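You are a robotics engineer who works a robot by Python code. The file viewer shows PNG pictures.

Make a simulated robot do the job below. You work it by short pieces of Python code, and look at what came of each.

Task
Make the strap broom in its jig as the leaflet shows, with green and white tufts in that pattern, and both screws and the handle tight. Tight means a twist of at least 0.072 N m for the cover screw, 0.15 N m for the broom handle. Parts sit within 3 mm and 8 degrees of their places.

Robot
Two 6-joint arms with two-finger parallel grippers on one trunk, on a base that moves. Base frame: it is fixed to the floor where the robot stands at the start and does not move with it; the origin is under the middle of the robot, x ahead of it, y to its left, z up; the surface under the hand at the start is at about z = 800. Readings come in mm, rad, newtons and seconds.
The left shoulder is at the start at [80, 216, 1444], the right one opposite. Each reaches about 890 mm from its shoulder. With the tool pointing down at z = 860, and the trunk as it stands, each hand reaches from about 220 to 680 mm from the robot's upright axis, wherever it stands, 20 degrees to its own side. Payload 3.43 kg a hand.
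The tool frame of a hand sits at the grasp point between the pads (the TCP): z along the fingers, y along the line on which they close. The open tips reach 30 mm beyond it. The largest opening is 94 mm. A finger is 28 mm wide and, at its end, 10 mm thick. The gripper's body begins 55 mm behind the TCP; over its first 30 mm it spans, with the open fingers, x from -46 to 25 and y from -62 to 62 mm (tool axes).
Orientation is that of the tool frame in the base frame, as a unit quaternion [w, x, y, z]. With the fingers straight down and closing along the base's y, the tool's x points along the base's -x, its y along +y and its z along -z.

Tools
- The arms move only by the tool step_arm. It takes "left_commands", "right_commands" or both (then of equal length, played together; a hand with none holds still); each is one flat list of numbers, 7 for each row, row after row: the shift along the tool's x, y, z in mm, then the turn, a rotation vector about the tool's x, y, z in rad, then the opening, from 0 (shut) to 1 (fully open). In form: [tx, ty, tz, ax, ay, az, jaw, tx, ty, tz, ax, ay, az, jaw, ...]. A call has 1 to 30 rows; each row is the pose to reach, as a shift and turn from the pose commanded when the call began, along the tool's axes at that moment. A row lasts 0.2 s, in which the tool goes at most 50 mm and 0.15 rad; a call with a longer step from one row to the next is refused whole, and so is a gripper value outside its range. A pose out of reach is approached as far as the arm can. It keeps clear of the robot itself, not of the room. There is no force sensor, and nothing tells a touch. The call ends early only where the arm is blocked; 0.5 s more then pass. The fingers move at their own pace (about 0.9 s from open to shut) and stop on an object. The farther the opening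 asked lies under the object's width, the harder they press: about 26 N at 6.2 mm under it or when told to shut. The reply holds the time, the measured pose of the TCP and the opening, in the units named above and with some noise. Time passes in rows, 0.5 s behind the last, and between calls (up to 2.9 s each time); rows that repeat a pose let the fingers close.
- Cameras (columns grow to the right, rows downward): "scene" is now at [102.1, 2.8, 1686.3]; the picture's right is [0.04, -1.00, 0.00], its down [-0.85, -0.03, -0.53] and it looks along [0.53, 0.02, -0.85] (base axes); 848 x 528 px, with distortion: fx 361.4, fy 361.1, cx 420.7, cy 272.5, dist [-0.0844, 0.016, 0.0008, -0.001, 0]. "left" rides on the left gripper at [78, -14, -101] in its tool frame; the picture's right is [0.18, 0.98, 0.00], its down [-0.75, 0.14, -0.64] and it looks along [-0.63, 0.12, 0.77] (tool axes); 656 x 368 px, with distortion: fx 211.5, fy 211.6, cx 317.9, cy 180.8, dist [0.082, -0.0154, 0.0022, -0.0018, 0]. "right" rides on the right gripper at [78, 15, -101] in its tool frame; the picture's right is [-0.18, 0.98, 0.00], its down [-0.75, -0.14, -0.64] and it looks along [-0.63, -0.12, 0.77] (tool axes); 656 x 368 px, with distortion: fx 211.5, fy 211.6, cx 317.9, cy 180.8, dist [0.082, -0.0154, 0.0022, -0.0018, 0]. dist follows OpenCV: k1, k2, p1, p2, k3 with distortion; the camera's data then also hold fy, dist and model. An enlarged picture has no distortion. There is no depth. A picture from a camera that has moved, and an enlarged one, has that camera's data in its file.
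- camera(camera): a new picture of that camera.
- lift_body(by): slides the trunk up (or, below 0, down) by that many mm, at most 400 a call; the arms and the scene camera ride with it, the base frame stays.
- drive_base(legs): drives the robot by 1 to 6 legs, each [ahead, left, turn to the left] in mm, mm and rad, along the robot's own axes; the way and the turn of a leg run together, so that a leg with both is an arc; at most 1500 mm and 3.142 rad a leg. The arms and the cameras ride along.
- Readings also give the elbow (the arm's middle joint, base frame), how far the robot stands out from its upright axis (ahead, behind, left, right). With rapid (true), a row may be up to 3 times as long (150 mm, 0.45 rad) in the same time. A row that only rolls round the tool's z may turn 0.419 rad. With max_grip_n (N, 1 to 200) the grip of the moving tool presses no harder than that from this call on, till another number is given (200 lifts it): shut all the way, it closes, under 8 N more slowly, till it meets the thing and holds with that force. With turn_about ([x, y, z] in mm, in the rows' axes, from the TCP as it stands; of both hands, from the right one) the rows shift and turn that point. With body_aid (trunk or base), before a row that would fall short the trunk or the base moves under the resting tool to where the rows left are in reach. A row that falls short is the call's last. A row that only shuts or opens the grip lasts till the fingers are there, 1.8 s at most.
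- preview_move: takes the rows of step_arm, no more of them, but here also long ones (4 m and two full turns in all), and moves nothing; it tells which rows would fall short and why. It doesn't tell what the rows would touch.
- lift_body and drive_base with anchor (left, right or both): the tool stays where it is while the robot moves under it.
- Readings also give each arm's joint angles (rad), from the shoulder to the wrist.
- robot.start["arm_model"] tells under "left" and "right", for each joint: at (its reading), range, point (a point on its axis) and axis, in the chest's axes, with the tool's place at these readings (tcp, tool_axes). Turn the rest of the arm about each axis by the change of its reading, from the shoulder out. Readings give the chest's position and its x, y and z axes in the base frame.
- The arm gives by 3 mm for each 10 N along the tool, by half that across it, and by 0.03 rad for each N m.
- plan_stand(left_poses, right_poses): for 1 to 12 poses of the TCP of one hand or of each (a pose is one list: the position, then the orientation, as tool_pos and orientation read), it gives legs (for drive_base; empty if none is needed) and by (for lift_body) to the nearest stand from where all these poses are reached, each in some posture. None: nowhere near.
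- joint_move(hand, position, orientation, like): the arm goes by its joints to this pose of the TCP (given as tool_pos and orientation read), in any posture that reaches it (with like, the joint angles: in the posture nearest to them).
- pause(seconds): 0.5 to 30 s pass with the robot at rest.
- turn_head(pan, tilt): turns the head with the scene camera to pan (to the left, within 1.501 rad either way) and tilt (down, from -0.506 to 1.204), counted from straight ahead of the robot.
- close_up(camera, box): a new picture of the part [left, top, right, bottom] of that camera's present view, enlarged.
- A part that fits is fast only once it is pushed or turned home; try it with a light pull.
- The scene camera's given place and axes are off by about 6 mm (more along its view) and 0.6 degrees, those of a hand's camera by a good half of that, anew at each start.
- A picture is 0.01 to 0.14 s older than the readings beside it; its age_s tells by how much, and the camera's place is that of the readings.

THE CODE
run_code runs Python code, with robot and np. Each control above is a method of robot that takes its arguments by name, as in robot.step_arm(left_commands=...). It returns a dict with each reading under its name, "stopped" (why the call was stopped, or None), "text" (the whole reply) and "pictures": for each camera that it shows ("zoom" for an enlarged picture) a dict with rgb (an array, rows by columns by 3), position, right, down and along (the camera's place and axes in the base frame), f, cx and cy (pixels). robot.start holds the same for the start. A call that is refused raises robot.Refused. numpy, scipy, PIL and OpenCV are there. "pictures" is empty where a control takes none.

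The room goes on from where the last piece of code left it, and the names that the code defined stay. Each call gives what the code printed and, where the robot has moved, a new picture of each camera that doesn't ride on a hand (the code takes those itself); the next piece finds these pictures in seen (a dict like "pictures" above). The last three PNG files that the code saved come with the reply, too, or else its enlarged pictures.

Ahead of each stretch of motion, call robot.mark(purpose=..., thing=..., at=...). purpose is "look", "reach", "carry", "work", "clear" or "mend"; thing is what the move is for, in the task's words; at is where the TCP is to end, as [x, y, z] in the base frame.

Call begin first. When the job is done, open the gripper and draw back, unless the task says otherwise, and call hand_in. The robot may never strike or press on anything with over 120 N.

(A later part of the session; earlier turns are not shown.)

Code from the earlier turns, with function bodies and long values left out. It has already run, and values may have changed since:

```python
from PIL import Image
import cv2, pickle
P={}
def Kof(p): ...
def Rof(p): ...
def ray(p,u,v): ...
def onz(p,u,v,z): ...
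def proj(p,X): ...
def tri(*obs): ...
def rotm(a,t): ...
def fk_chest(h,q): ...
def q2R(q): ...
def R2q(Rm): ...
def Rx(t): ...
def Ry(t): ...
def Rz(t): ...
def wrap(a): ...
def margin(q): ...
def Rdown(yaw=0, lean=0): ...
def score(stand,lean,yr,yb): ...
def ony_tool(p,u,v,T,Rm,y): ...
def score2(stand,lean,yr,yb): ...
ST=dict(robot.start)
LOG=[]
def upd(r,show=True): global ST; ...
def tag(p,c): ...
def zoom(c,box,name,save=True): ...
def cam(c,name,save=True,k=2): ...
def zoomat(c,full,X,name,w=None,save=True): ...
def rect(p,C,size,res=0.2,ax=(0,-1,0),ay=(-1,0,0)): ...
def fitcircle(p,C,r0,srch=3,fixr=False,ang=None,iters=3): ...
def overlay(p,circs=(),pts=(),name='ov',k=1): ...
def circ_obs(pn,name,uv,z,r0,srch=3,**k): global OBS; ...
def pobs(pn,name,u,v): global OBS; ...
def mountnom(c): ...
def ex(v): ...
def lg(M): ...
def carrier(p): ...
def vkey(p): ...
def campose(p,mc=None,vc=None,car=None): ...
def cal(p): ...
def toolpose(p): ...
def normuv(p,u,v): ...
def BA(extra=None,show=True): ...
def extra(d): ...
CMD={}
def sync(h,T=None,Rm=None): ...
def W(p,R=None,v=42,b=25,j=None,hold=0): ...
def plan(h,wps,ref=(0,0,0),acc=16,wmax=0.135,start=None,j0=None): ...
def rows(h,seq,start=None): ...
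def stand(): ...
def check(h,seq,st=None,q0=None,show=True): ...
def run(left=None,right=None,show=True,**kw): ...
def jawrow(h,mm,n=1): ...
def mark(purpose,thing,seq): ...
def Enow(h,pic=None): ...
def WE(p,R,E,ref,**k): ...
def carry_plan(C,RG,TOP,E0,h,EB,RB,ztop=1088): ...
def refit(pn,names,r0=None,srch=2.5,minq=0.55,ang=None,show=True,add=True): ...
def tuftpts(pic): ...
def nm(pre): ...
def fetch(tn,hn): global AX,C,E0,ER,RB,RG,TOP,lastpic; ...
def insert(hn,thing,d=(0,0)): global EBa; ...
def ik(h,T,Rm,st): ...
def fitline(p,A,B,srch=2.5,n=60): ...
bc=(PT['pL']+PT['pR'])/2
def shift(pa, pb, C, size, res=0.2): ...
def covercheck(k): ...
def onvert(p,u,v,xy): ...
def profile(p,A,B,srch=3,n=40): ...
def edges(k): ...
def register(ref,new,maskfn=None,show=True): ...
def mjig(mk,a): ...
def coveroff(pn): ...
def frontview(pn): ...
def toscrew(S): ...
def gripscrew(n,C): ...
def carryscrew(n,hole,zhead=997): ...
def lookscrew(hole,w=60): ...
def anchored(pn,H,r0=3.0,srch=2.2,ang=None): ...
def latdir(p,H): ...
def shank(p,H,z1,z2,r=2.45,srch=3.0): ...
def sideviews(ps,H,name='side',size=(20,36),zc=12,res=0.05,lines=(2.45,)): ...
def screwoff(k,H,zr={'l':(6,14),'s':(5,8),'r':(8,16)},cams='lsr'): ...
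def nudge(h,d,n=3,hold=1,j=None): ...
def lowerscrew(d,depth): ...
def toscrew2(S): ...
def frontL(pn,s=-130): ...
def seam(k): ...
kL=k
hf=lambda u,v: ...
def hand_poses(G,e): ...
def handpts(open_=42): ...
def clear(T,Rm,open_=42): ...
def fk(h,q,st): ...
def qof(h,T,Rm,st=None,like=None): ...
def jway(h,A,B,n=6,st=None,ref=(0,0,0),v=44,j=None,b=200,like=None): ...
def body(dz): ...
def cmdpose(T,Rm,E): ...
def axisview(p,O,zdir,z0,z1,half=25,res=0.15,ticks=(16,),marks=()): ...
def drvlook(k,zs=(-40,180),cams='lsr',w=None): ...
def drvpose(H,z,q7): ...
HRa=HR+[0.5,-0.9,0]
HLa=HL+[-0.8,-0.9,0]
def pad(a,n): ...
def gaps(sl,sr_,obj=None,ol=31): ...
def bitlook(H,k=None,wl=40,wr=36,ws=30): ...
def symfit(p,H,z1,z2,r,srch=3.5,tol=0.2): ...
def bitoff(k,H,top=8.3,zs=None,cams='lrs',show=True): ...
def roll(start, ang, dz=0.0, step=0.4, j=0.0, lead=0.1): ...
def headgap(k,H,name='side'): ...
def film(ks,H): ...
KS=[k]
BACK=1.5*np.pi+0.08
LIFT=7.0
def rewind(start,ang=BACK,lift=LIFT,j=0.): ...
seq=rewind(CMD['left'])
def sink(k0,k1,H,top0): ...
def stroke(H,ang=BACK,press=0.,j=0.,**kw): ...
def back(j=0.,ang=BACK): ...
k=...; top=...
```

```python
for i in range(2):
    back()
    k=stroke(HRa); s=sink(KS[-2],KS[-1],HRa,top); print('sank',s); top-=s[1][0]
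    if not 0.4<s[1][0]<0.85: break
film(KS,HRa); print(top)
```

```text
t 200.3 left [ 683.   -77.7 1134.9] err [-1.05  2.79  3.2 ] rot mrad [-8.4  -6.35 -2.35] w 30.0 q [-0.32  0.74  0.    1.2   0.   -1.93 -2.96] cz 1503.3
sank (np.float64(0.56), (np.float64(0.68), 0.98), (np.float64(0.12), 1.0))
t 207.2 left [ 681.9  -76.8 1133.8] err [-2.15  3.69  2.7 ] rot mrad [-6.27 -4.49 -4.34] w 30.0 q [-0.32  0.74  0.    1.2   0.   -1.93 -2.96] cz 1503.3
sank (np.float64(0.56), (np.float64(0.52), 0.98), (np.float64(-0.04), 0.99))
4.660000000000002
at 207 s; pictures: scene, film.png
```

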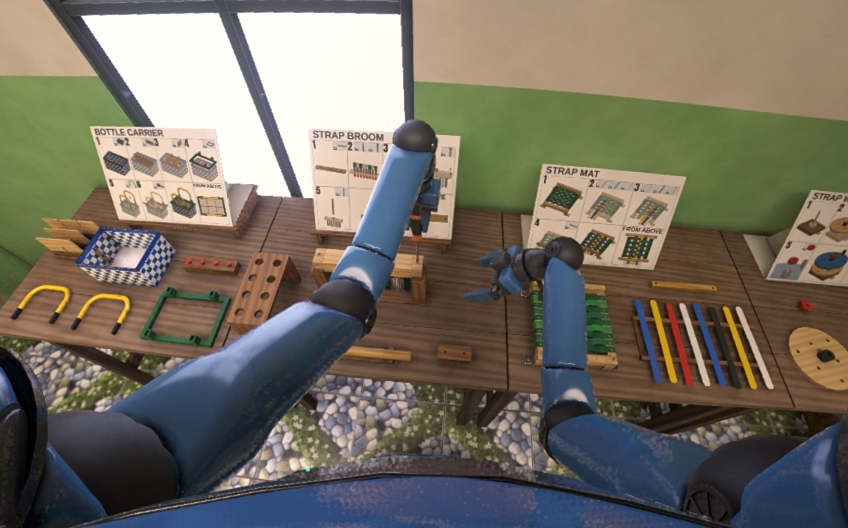

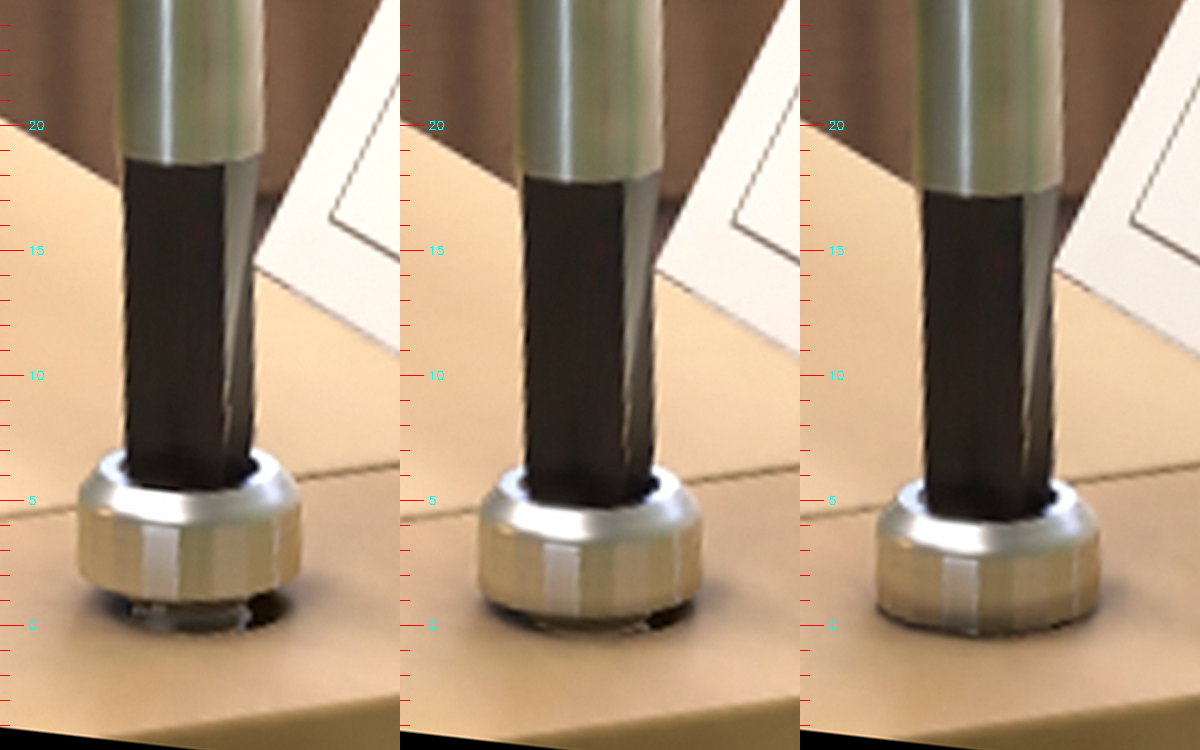

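```python
back()
k=stroke(HRa,press=0.3,max_grip_n=11); s=sink(KS[-2],KS[-1],HRa,top); print('sank',s); top-=s[1][0]
film(KS,HRa)
def handleview(k):
    T,Rm=toolpose('l'+k); zoomat('left',P['l'+k],T+Rm@[0,0,15],'l'+k+'d',w=200,save=False); return P['l'+k+'d']['rgb']
a=handleview(k)
Image.fromarray(np.vstack([np.hstack([P['l'+KS[-2]+'h']['rgb'][:368],P['l'+k+'h']['rgb'][:368]]),np.hstack([P['l87d']['rgb'][:368],a[:368]])])).save('cmp.png')
```

```text
t 214.3 left [ 682.9  -78.1 1134. ] err [-1.15  2.39  3.8 ] rot mrad [-6.13 -2.5  -0.35] w 30.5 q [-0.32  0.74  0.    1.2   0.   -1.93 -2.96] cz 1503.4
sank (np.float64(0.4), (np.float64(0.36), 0.98), (np.float64(-0.04), 1.0))
at 214 s; pictures: scene, film.png, cmp.png
```

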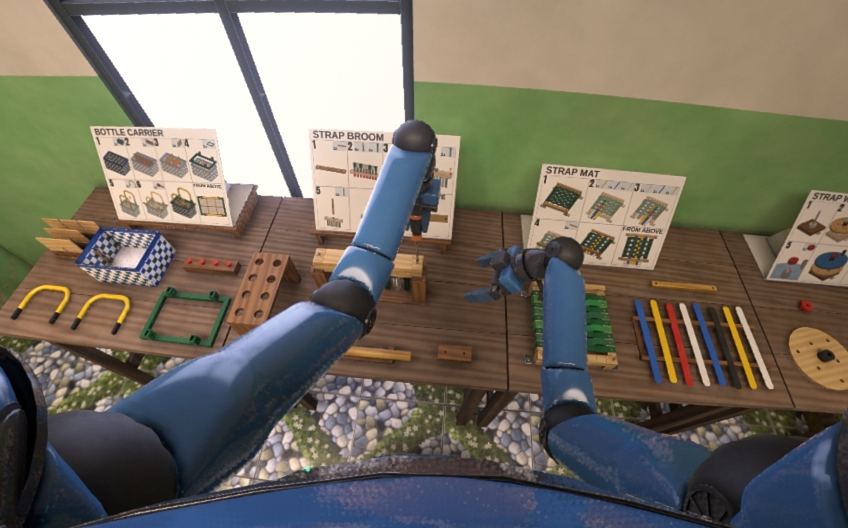

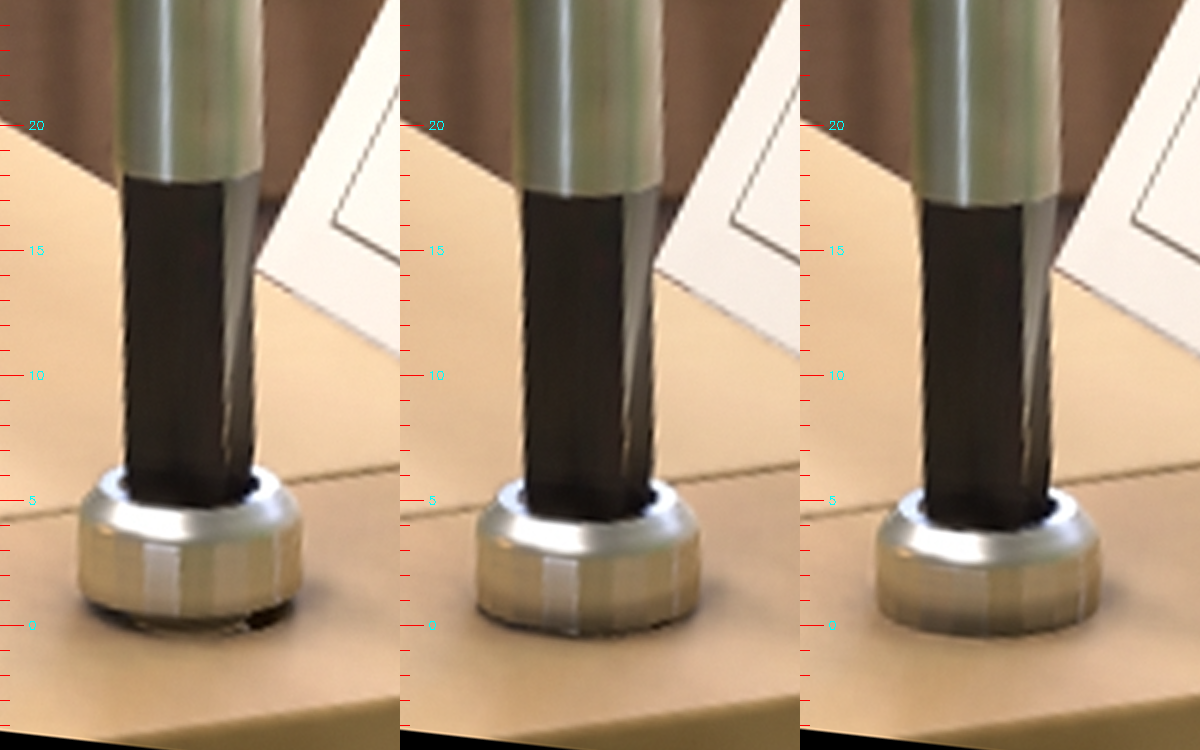

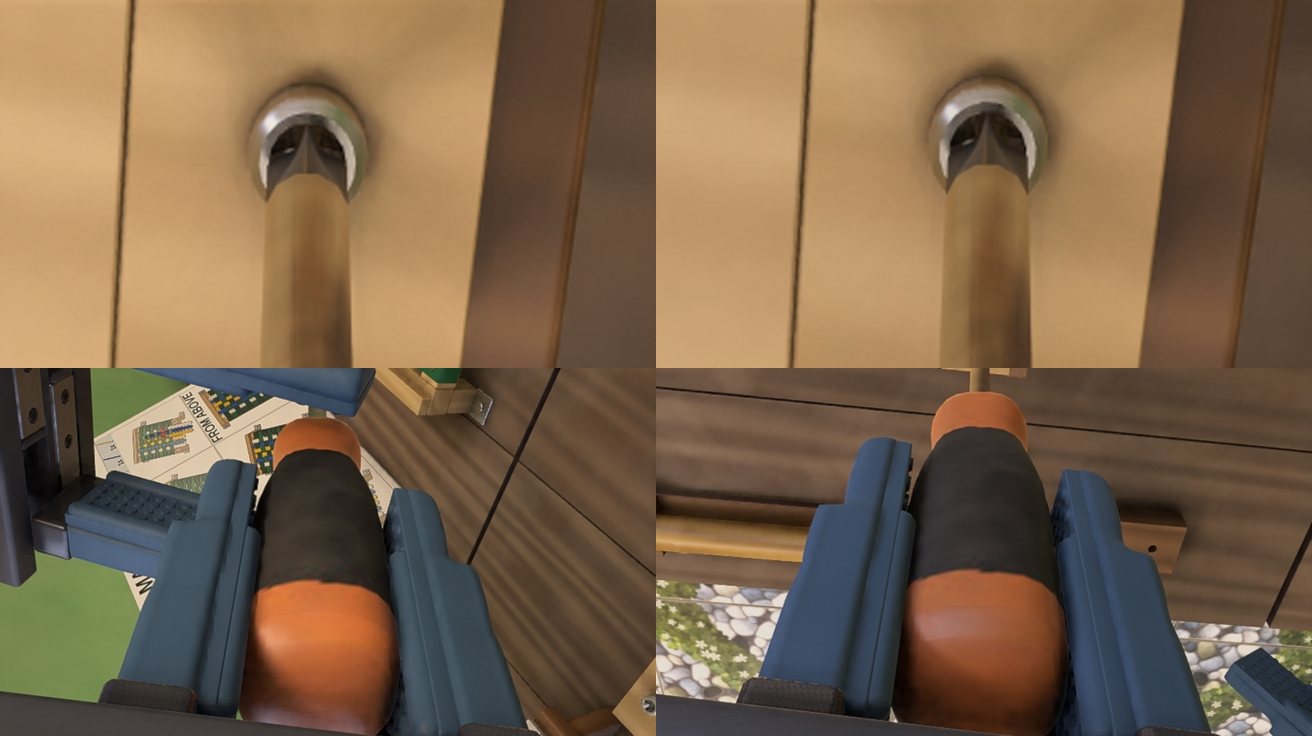

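```python
def wing(k,H,top):
    p=cal('l'+k+'h'); return rect(p,H+[0,0,top],(14,14),0.03)
back(ang=np.pi+0.08)
k=bitlook(HRa); KS.append(k); x,ps=bitoff(k,HRa,top=4.3,zs={'l':(36,48),'r':(22,29),'s':(30,45)})
Image.fromarray(np.hstack([wing(k,HRa,4.3),rect(cal('s'+k+'h'),HRa+[0,0,4.3],(14,14),0.03)])).save('tops.png'); print(ST['left_joint angles'],ST['left_width'])
```

```text
l head at [ 0.02 -0.1 ] 3.02 0.76 lat [ 0.1 -1. ] shaft -1.7 3.0
r head at [-0.71  0.36] 4.45 4.45 lat [ 0.89 -0.45] shaft -1.5 3.05
s head at [-0.33  0.57] 3.04 0.63 lat [ 0.05 -1.  ] shaft -1.2 3.1
bit offset [-1.    1.38] res [ 0.23 -0.01 -0.23]
[-0.319, 0.742, 0.0, 1.206, -0.003, -1.944, 0.264] 30.5
at 217 s; pictures: scene, side.png, tops.png
```

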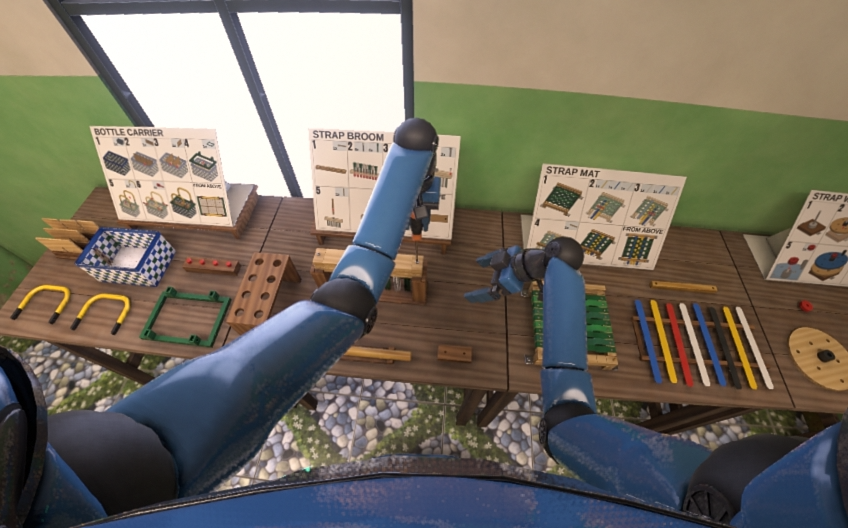

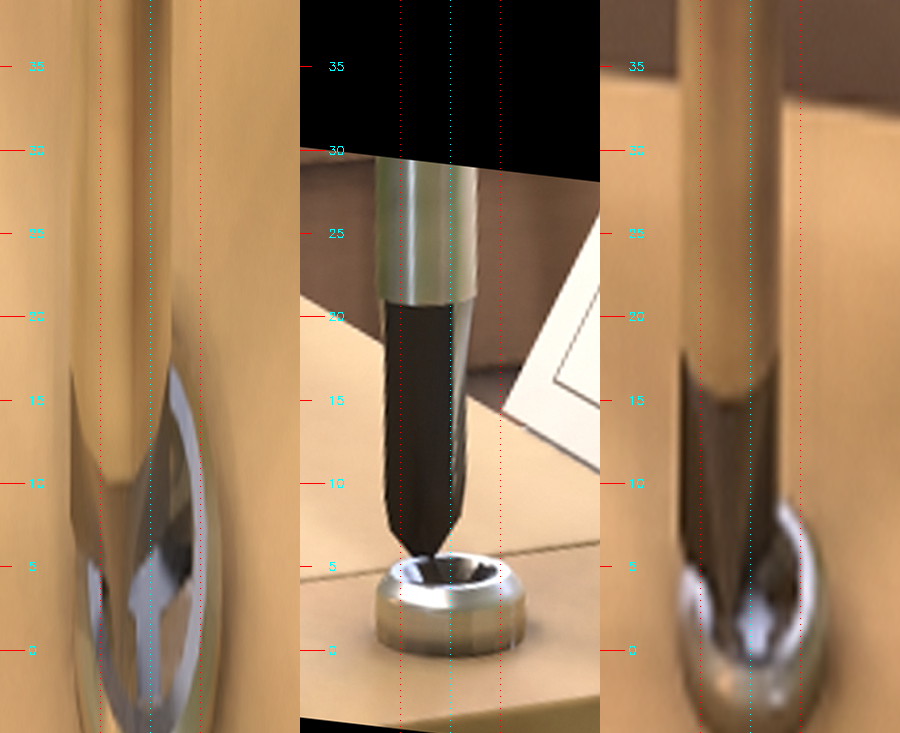

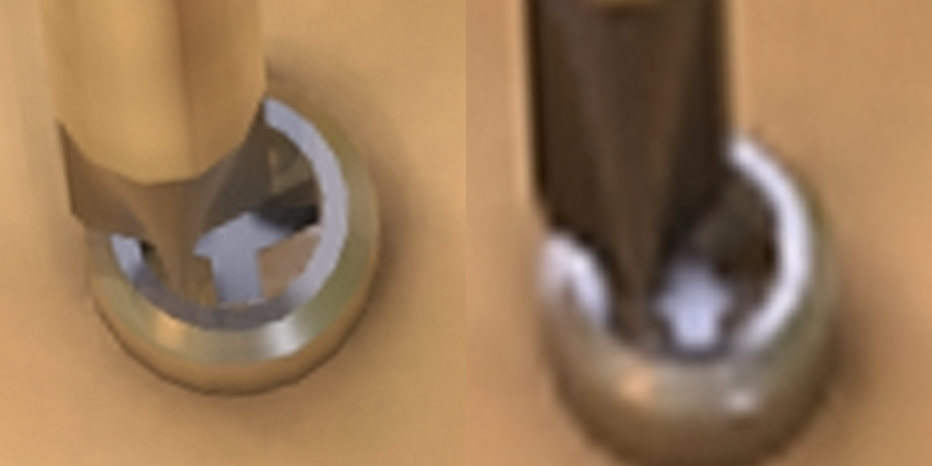

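```python
seq=nudge('left',[0.7,-1.0,-7.4],4,0); mark('work','cover screw',seq); run(left=seq,max_grip_n=20)
k0=bitlook(HRa); KS.append(k0)
T0,Rc=CMD['left']; seq=[(T0,Rc@Rz(a),0.) for a in (0.1,0.27,0.47,0.67,0.8,0.85)]; run(left=seq)
k=bitlook(HRa); KS.append(k); film(KS,HRa)
Image.fromarray(np.hstack([wing(k0,HRa,4.3),wing(k,HRa,4.3),rect(cal('s'+k+'h'),HRa+[0,0,4.3],(14,14),0.03)])).save('tops.png')
Image.fromarray(handleview(k)).save('hv.png')
```

```text
t 218.0 left [ 683.   -78.8 1134.1] err [-1.74  2.7   5.3 ] rot mrad [-1.93 -0.78 -0.27] w 30.1 q [-0.32  0.74  0.    1.19  0.   -1.93  0.26] cz 1503.6
t 219.7 left [ 683.4  -78.2 1133.9] err [-1.34  3.3   5.1 ] rot mrad [-7.23 -0.64 12.4 ] w 30.3 q [-0.32  0.74  0.    1.19  0.01 -1.93 -0.57] cz 1503.5
at 220 s; pictures: scene, film.png, tops.png, hv.png
```

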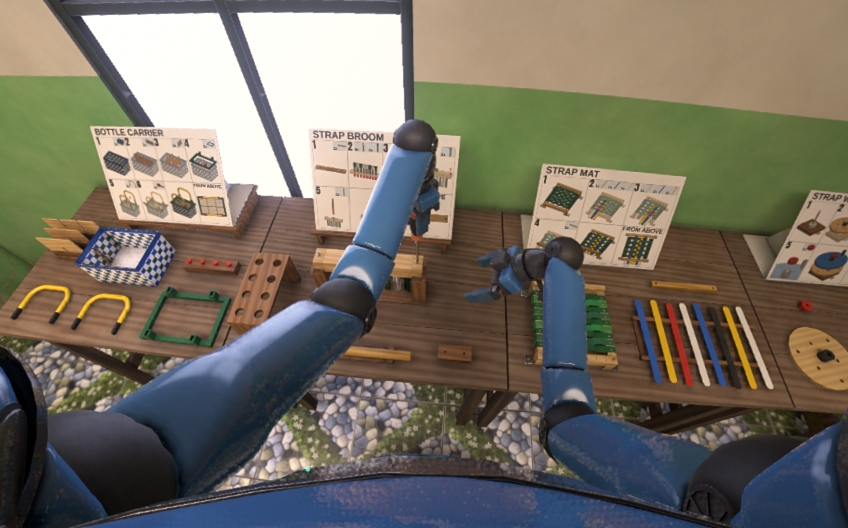

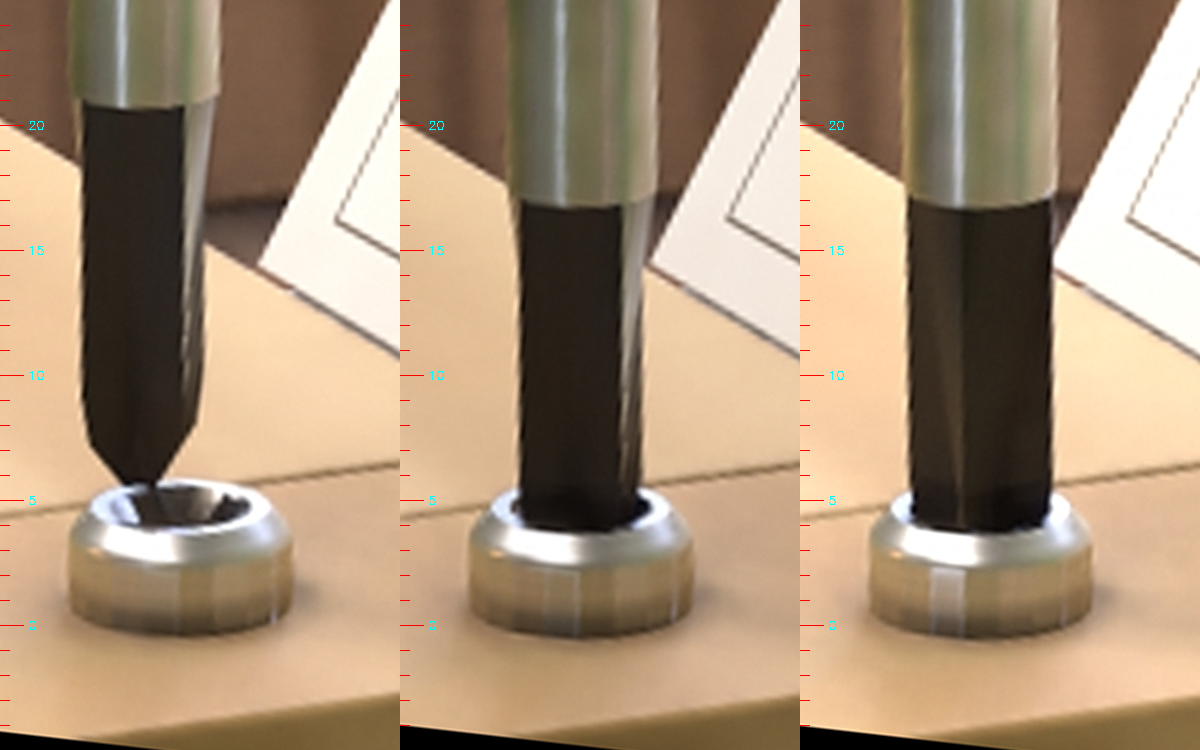

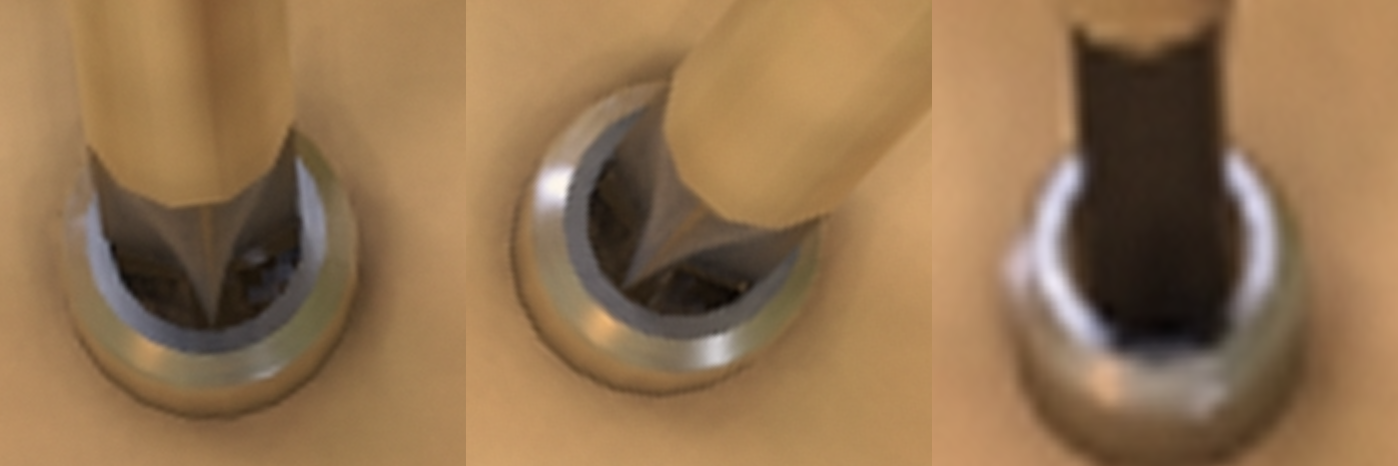

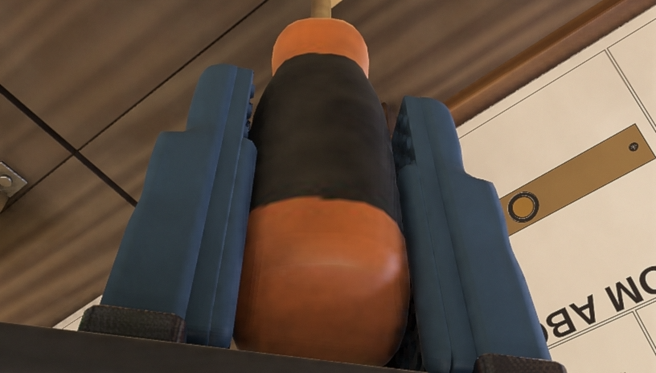

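```python
np.set_printoptions(precision=3)
for s in LOG[-20:]:
    q=s['left_joint angles']; Rm=q2R(s['left_orientation']); print(s['clock'],q,'yaw',round(float(np.arctan2(-Rm[1,0],-Rm[0,0])),4),'sum',round(q[0]+q[6]+q[4]*np.cos(q[5]),4),s['left_width'])
print(qof('left',*CMD['left']), np.arctan2(-CMD['left'][1][1,0],-CMD['left'][1][0,0]))
np.set_printoptions(precision=2)
def hv(pn):
    p=cal(pn); T,Rm=toolpose(pn); th=np.linspace(-1.0,0.7,400); z=np.linspace(-22,2,120)
    X=np.stack([16*np.cos(th)[None]+0*z[:,None],16*np.sin(th)[None]+0*z[:,None],z[:,None]+0*th[None]],-1)@Rm.T+T
    uv=proj(p,X.reshape(-1,3)).reshape(120,400,2).astype(np.float32); return cv2.resize(cv2.remap(p['rgb'],uv[...,0],uv[...,1],cv2.INTER_CUBIC),None,fx=3,fy=2)
Image.fromarray(np.vstack([hv('l87d'),hv('l'+KS[-4]+'d'),hv('l'+KS[-1]+'d')])).save('hv.png')
def facets(k,H):
    p=cal('r'+k+'h'); ax,h0,rr=symfit(p,H,0.8,2.6,4.5); return rect(p,H+ax*h0+[0,0,2.5],(12,9),0.03,ax=ax,ay=(0,0,-1))
Image.fromarray(np.vstack([np.hstack([facets(kk,HRa) for kk in KS[-6:-3]]),np.hstack([facets(kk,HRa) for kk in KS[-3:]])])).save('fac.png')
```

```text
158.9 [-0.002, 0.314, 0.0, 1.609, 1.115, -1.726, 0.318] yaw 0.0045 sum 0.1436 30.0
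164.8 [-0.321, 0.763, 0.0, 1.216, 0.0, -1.977, 2.796] yaw 2.4753 sum 2.475 30.0
166.9 [-0.321, 0.75, 0.0, 1.203, -0.002, -1.955, 1.758] yaw 1.4363 sum 1.4377 30.0
168.2 [-0.318, 0.745, 0.0, 1.196, 0.0, -1.941, 1.759] yaw 1.4392 sum 1.441 30.0
171.4 [-0.316, 0.744, 0.0, 1.199, 0.007, -1.941, -2.958] yaw 3.0075 sum -3.2765 30.0
174.9 [-0.318, 0.749, 0.0, 1.206, 0.003, -1.953, 1.831] yaw 1.5114 sum 1.5119 30.0
178.4 [-0.316, 0.744, 0.0, 1.197, 0.005, -1.939, -2.958] yaw 3.0055 sum -3.2758 30.0
182.2 [-0.319, 0.75, 0.0, 1.201, -0.003, -1.953, 1.831] yaw 1.5114 sum 1.5131 30.0
185.8 [-0.316, 0.744, 0.0, 1.197, 0.005, -1.937, -2.962] yaw 3.0015 sum -3.2798 30.0
189.4 [-0.318, 0.745, 0.0, 1.206, 0.0, -1.951, 1.834] yaw 1.5142 sum 1.516 30.0
193.0 [-0.316, 0.744, 0.0, 1.196, 0.003, -1.936, -2.96] yaw 3.0035 sum -3.2771 30.0
196.7 [-0.319, 0.745, 0.0, 1.206, -0.002, -1.951, 1.831] yaw 1.5128 sum 1.5127 30.0
200.3 [-0.318, 0.737, 0.0, 1.204, 0.002, -1.934, -2.962] yaw 3.0036 sum -3.2807 30.0
203.7 [-0.318, 0.745, 0.0, 1.204, 0.002, -1.948, 1.831] yaw 1.5142 sum 1.5123 30.0
207.2 [-0.318, 0.737, 0.0, 1.203, 0.002, -1.932, -2.962] yaw 3.0016 sum -3.2807 30.0
210.7 [-0.321, 0.744, 0.0, 1.206, -0.003, -1.948, 1.838] yaw 1.5184 sum 1.5181 30.0
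214.3 [-0.316, 0.737, 0.0, 1.203, 0.002, -1.932, -2.958] yaw 3.0055 sum -3.2747 30.5
217.0 [-0.319, 0.742, 0.0, 1.206, -0.003, -1.944, 0.264] yaw -0.054 sum -0.0539 30.5
218.0 [-0.319, 0.745, 0.0, 1.185, 0.0, -1.927, 0.264] yaw -0.056 sum -0.055 30.1
219.7 [-0.318, 0.742, 0.0, 1.19, 0.005, -1.93, -0.574] yaw -0.8933 sum -0.8938 30.3
[-0.324  0.75   0.     1.159 -0.002 -1.908 -0.582] -0.9057170273892066
at 220 s; pictures: hv.png, fac.png
```

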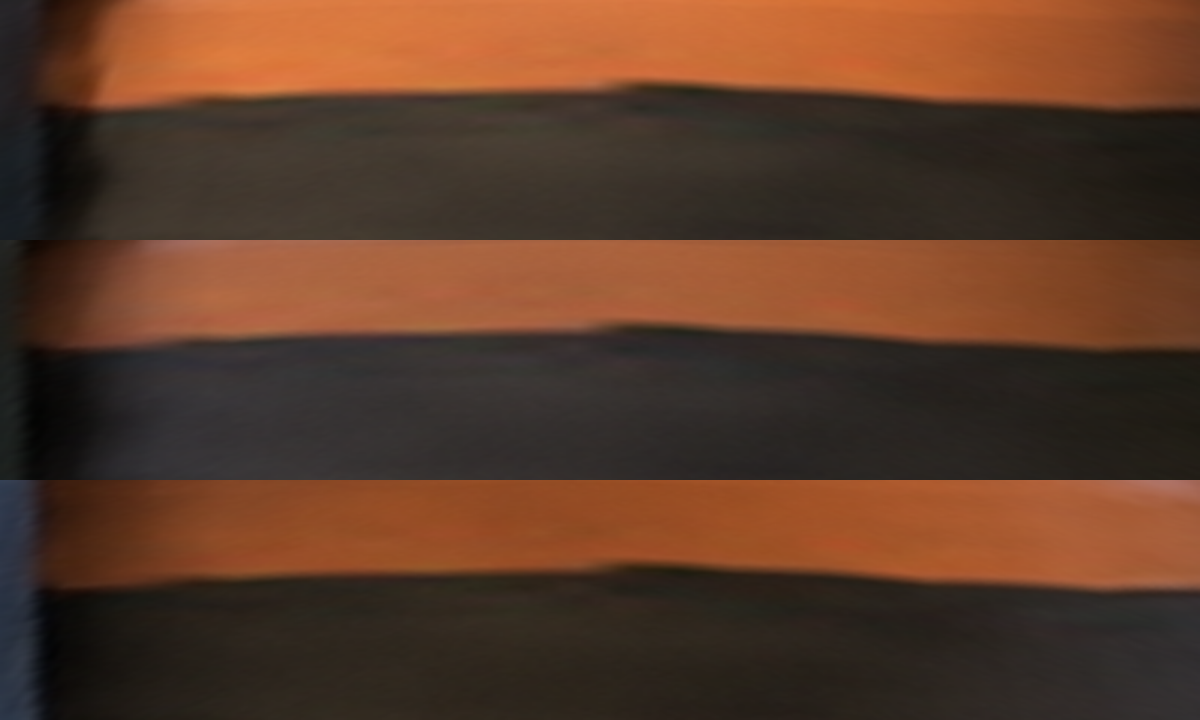

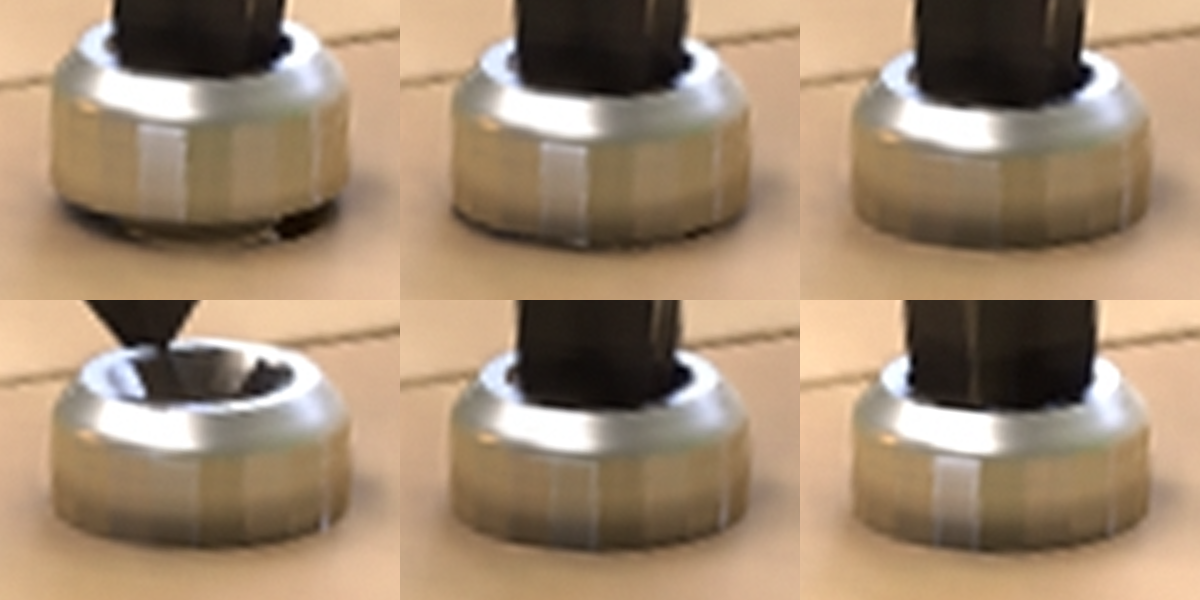

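```python
T0,Rc=CMD['left']; seq=[(T0,Rc@Rz(a),0.) for a in (0.06,0.2,0.38,0.56,0.7,0.76)]; mark('work','cover screw',seq); run(left=seq,max_grip_n=9)
k=bitlook(HRa); KS.append(k); handleview(k)
Image.fromarray(np.vstack([hv('l'+KS[-2]+'d'),hv('l'+KS[-1]+'d')])).save('hv.png')
Image.fromarray(np.hstack([wing(KS[-2],HRa,4.3),wing(k,HRa,4.3),rect(cal('s'+k+'h'),HRa+[0,0,4.3],(14,14),0.03)])).save('tops.png'); film(KS,HRa)
print(ST['left_joint angles'],qof('left',*CMD['left'])[6])
```

```text
t 221.2 left [ 683.7  -78.4 1133.5] err [-1.04  3.1   4.7 ] rot mrad [-4.84 -1.49 14.28] w 30.8 q [-0.32  0.74  0.    1.19  0.   -1.93 -1.33] cz 1503.4
[-0.318, 0.742, 0.0, 1.19, 0.002, -1.929, -1.332] -1.3414662821441397
at 221 s; pictures: scene, hv.png, tops.png, film.png
```

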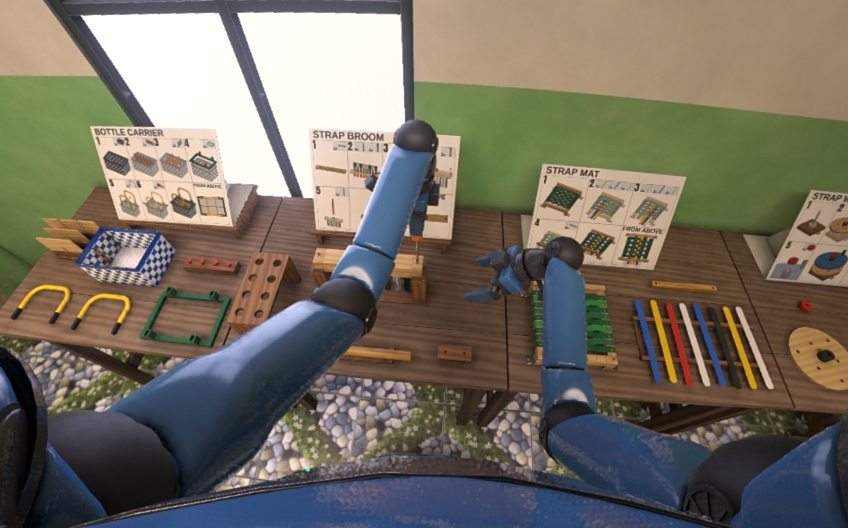

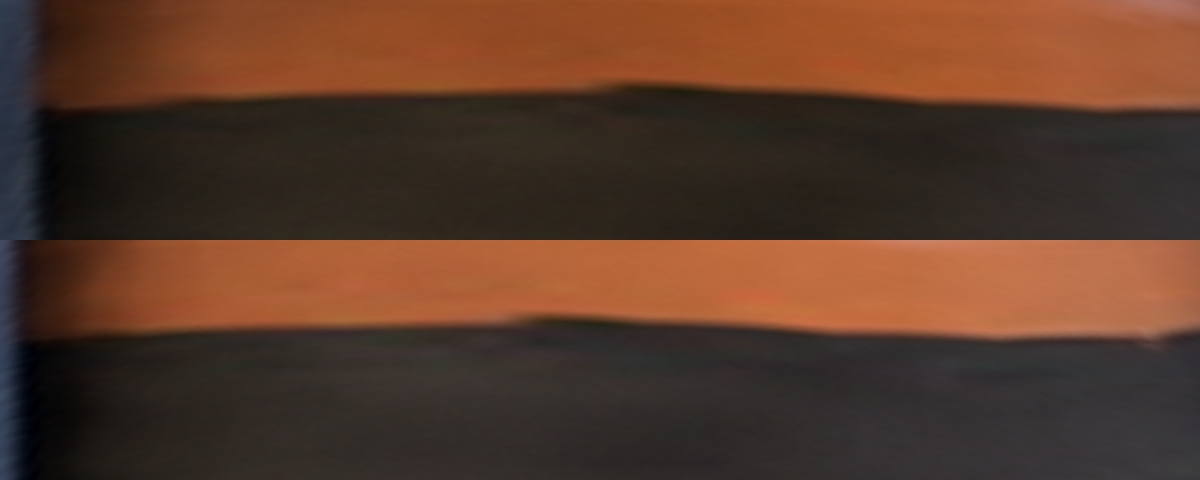

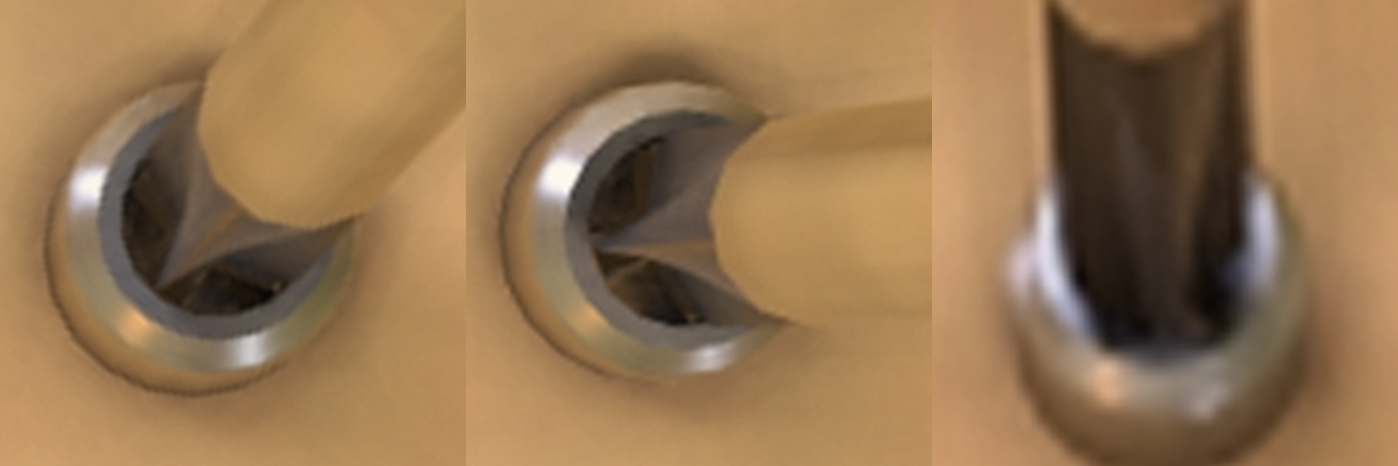

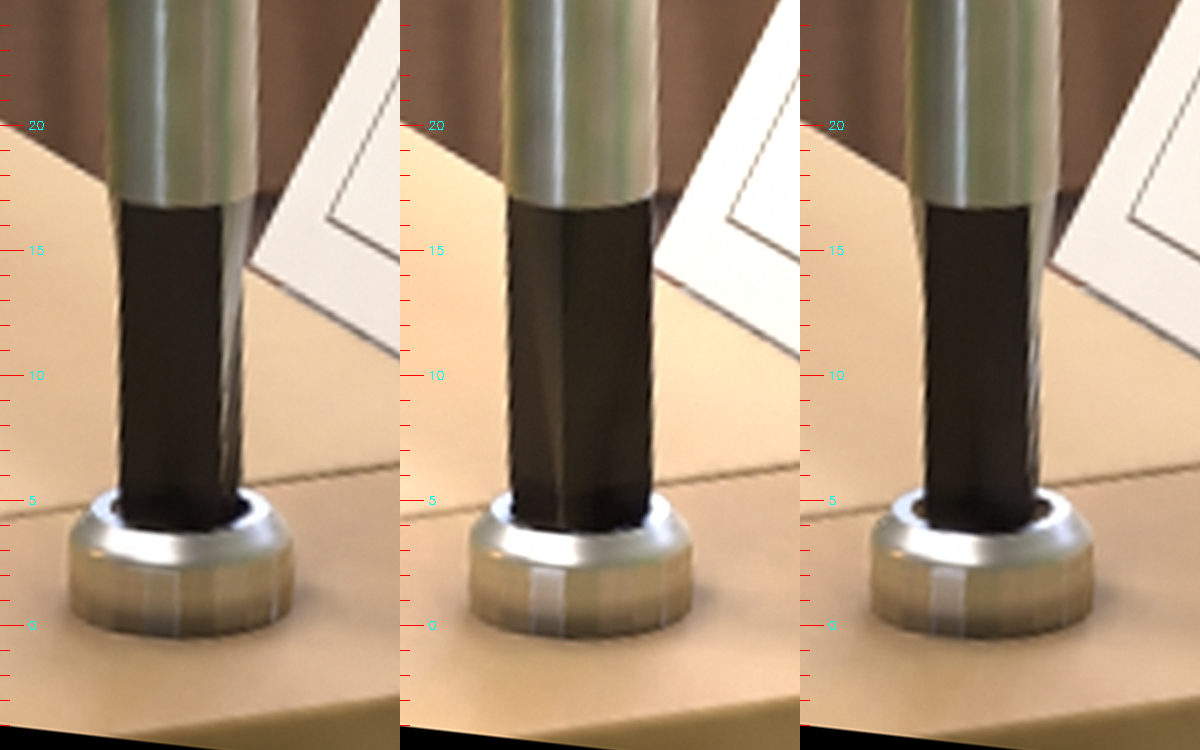

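```python
p=cal('l'+kL+'h'); C,rr,ql=fitcircle(p,HLa+[0,0,8.3],3.0,2.2); print(C-HLa,rr,ql)
zoomat('scene',cal('s'+k),HLa+[0,0,8],'sL',w=30,save=False); ps_=cal('sL'); C2_,rr,ql=fitcircle(ps_,HLa+[0,0,8.3],3.0,2.2); print(C2_-HLa,rr,ql)
zoomat('right',cal('r'+k),HLa+[0,0,8],'rL',w=30,save=False)
a=rect(p,C,(12,12),0.025); a=np.clip(255*(a/255.)**0.6,0,255).astype(np.uint8); a[240,::6]=(255,0,0); a[::6,240]=(255,0,0)
pr_=cal('rL')
Image.fromarray(np.hstack([a,rect(ps_,C2_,(12,12),0.025),rect(pr_,HLa+[0,0,5],(19.2,19.2),0.04,ax=latdir(pr_,HLa),ay=(0,0,-1))])).save('tops.png')
```

```text
[-0.24  0.67  8.3 ] 3.7086196292620306 0.9
[-0.01 -0.04  8.3 ] 2.8160744893950587 0.9111111111111111
at 221 s; pictures: tops.png
```

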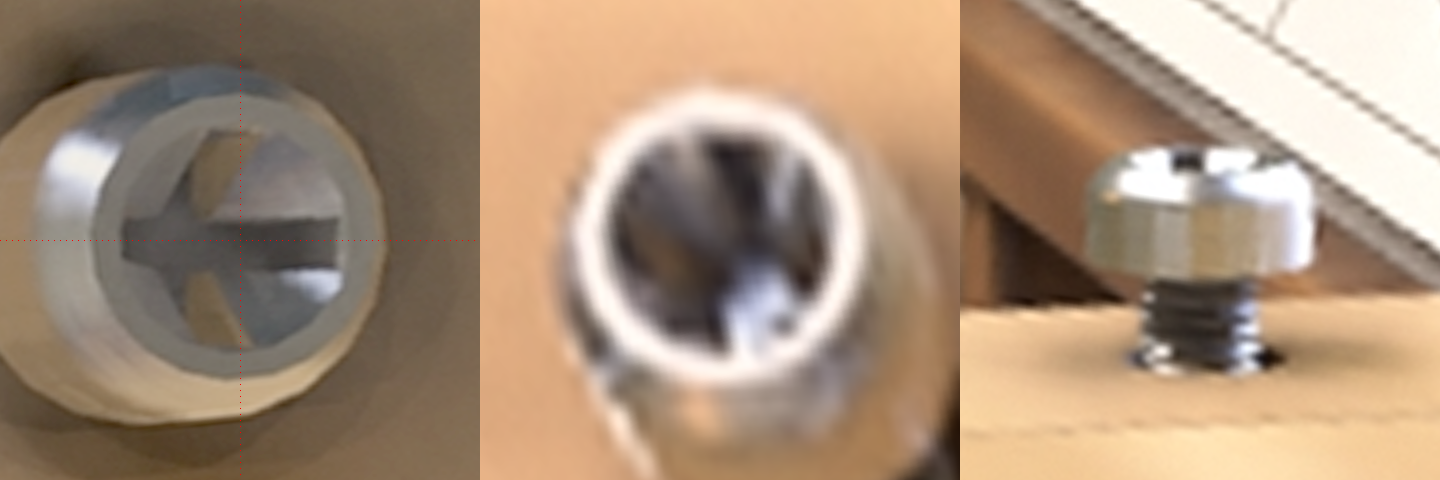

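```python
T0,Rc=CMD['left']; TIPL=np.array([0,0,173.3]); ED=np.array([-1.0,2.5,1.8,-2,0,1.])
tgtT,tgtR=cmdpose(*drvpose(HLa,974,2.73),ED); tip0=T0+Rc@TIPL; tipT=tgtT+tgtR@TIPL
y0=np.arctan2(-Rc[1,0],-Rc[0,0]); y1=2.73+np.arctan2(HLa[1]-stand()[1]-215.6,HLa[0]-stand()[0]-79.7); tot=y1-y0; print(y0,y1,tot)
Rmid=tgtR@Rz(tot-1.75)
seq=plan('left',[W(tip0+[0,0,4],Rz(0.05)@Rc,v=4,b=1),W(tip0+[0,0,20],Rz(0.15)@Rc,v=12,b=6),W([748,45,tip0[2]+24],Rz(0.95)@Rc,v=40,b=70),W(tipT,Rmid,v=36)],TIPL,wmax=0.146)
seq+=roll((seq[-1][0],seq[-1][1]),-(tot-1.75),lead=0.14)
m,q=check('left',seq); print([ (s[0]+s[1]@TIPL).round() for s in seq[:17]], min(np.linalg.norm((s[0]+s[1]@TIPL)[:2]-bc[:2]) for s in seq))
t=robot.preview_move(left_commands=rows('left',seq[:30]))['text']; print(t,len(seq))
if m>1 and 'every row' in t:
    mark('carry','screwdriver',seq); run(left=seq,max_grip_n=200)
    k=bitlook(HLa,wr=30); x,ps=bitoff(k,HLa,zs={'l':(42,54),'r':(22,29),'s':(34,48)})
    zoomat('scene',cal('s'+k),HRa+[0,0,4],'sR',w=30,save=False); Image.fromarray(rect(cal('sR'),HRa+[0,0,4.3],(24,24),0.05)).save('tops.png')
```

```text
-1.6657167647904232 2.8684836670488822 4.534200431839306
left 24 rows; reach margin 58.2 joint margins [1.54 1.32 9.   1.02 2.86 0.02 0.27] max jump 0.36 end q [ 0.13  0.73  0.    1.26 -0.   -1.98  2.73]
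[array([685., -81., 958.]), array([685., -81., 967.]), array([688., -75., 976.]), array([699., -53., 976.]), array([710., -31., 977.]), array([721.,  -8., 978.]), array([729.,  14., 978.]), array([733.,  37., 978.]), array([734.,  60., 978.]), array([732.,  84., 977.]), array([725., 108., 976.]), array([716., 132., 975.]), array([708., 157., 974.]), array([701., 176., 973.]), array([698., 182., 972.]), array([698., 182., 972.]), array([698., 182., 972.])] 44.36068673002437
every row is in reach 24
t 226.4 left [ 699.1  185.3 1146.6] err [0.88 3.45 1.1 ] rot mrad [-5.96  0.55 -2.89] w 30.4 q [ 0.14  0.72  0.    1.27  0.   -1.99  2.72] cz 1502.9
l head at [0.93 0.48] 2.86 0.86 lat [0.1  0.99] shaft 0.3 3.05
r head at [-0.1   0.03] 4.55 4.55 lat [ 0.96 -0.27] shaft 0.75 2.85
s head at [0.02 0.04] 2.82 0.97 lat [ 0.47 -0.88] shaft -0.15 2.8
bit offset [0.77 0.36] res [ 0.14 -0.11  0.19]
at 226 s; pictures: scene, side.png, tops.png
```

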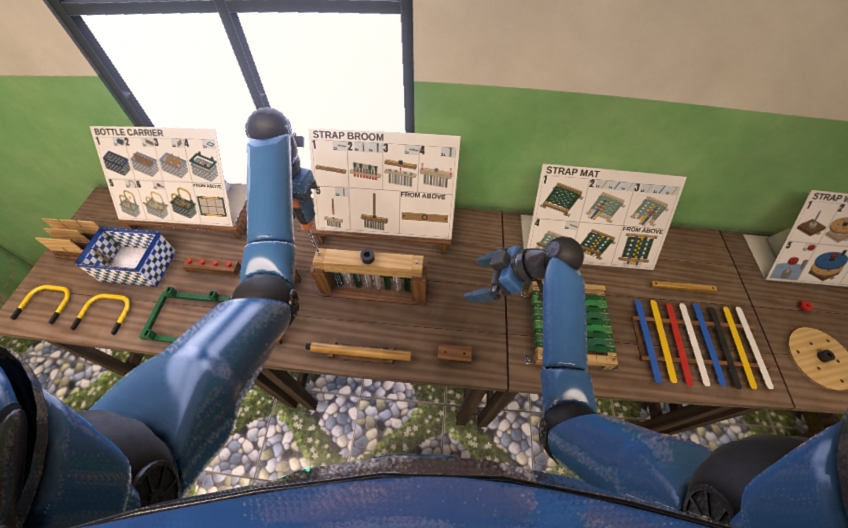

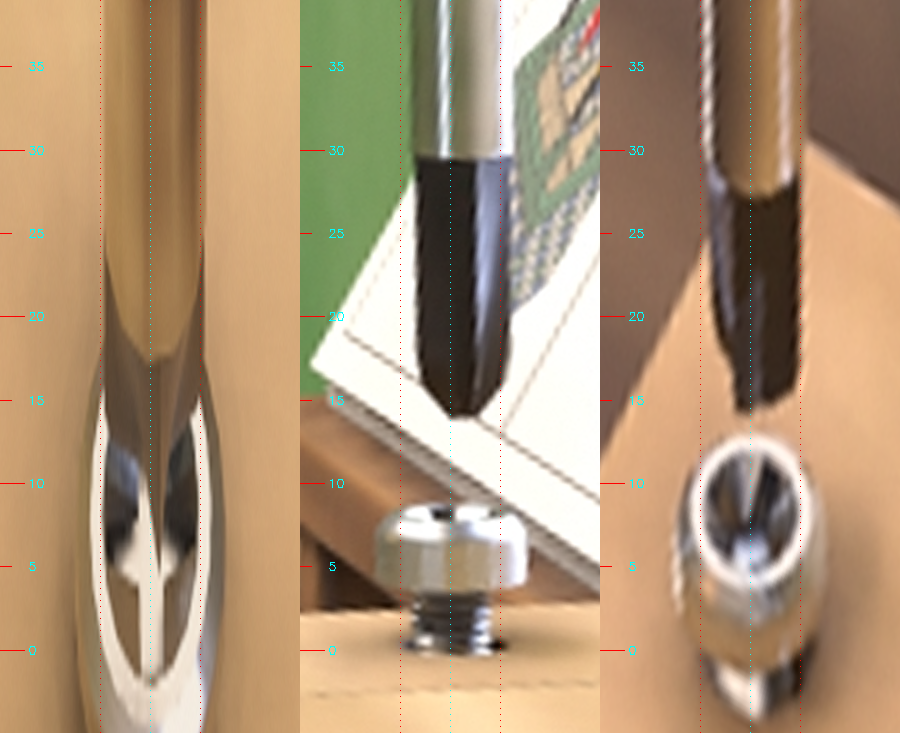

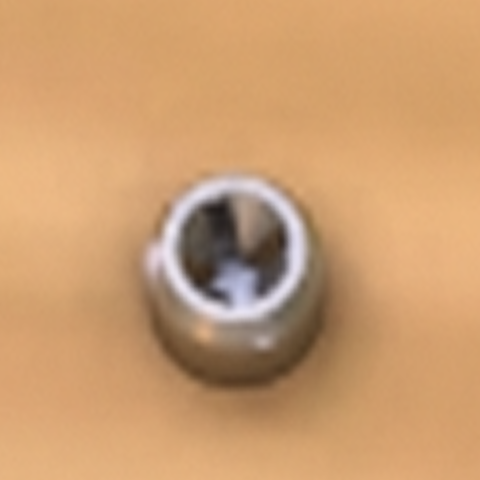

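```python
seq=nudge('left',[-0.9,-0.4,-10.8],4,0); mark('work','cover screw',seq); run(left=seq)
k=bitlook(HLa,wr=30); x,ps=bitoff(k,HLa,zs={'l':(36,48),'r':(22,29),'s':(28,42)}); KS=[k]
```

```text
t 227.7 left [ 694.9  185.9 1137.2] err [-2.42  4.45  2.5 ] rot mrad [-2.82 -5.94 -4.88] w 30.4 q [ 0.14  0.71  0.    1.27  0.   -1.97  2.72] cz 1503.5
l head at [-0.06  1.56] 2.78 0.64 lat [0.12 0.99] shaft -0.05 3.0
r head at [-0.53  0.15] 4.55 4.55 lat [ 0.96 -0.27] shaft -0.25 3.05
s head at [-0.77 -0.09] 2.93 0.7 lat [ 0.47 -0.88] shaft 0.3 2.85
bit offset [-0.18 -0.19] res [-0.16  0.13 -0.22]
at 228 s; pictures: scene, side.png
```

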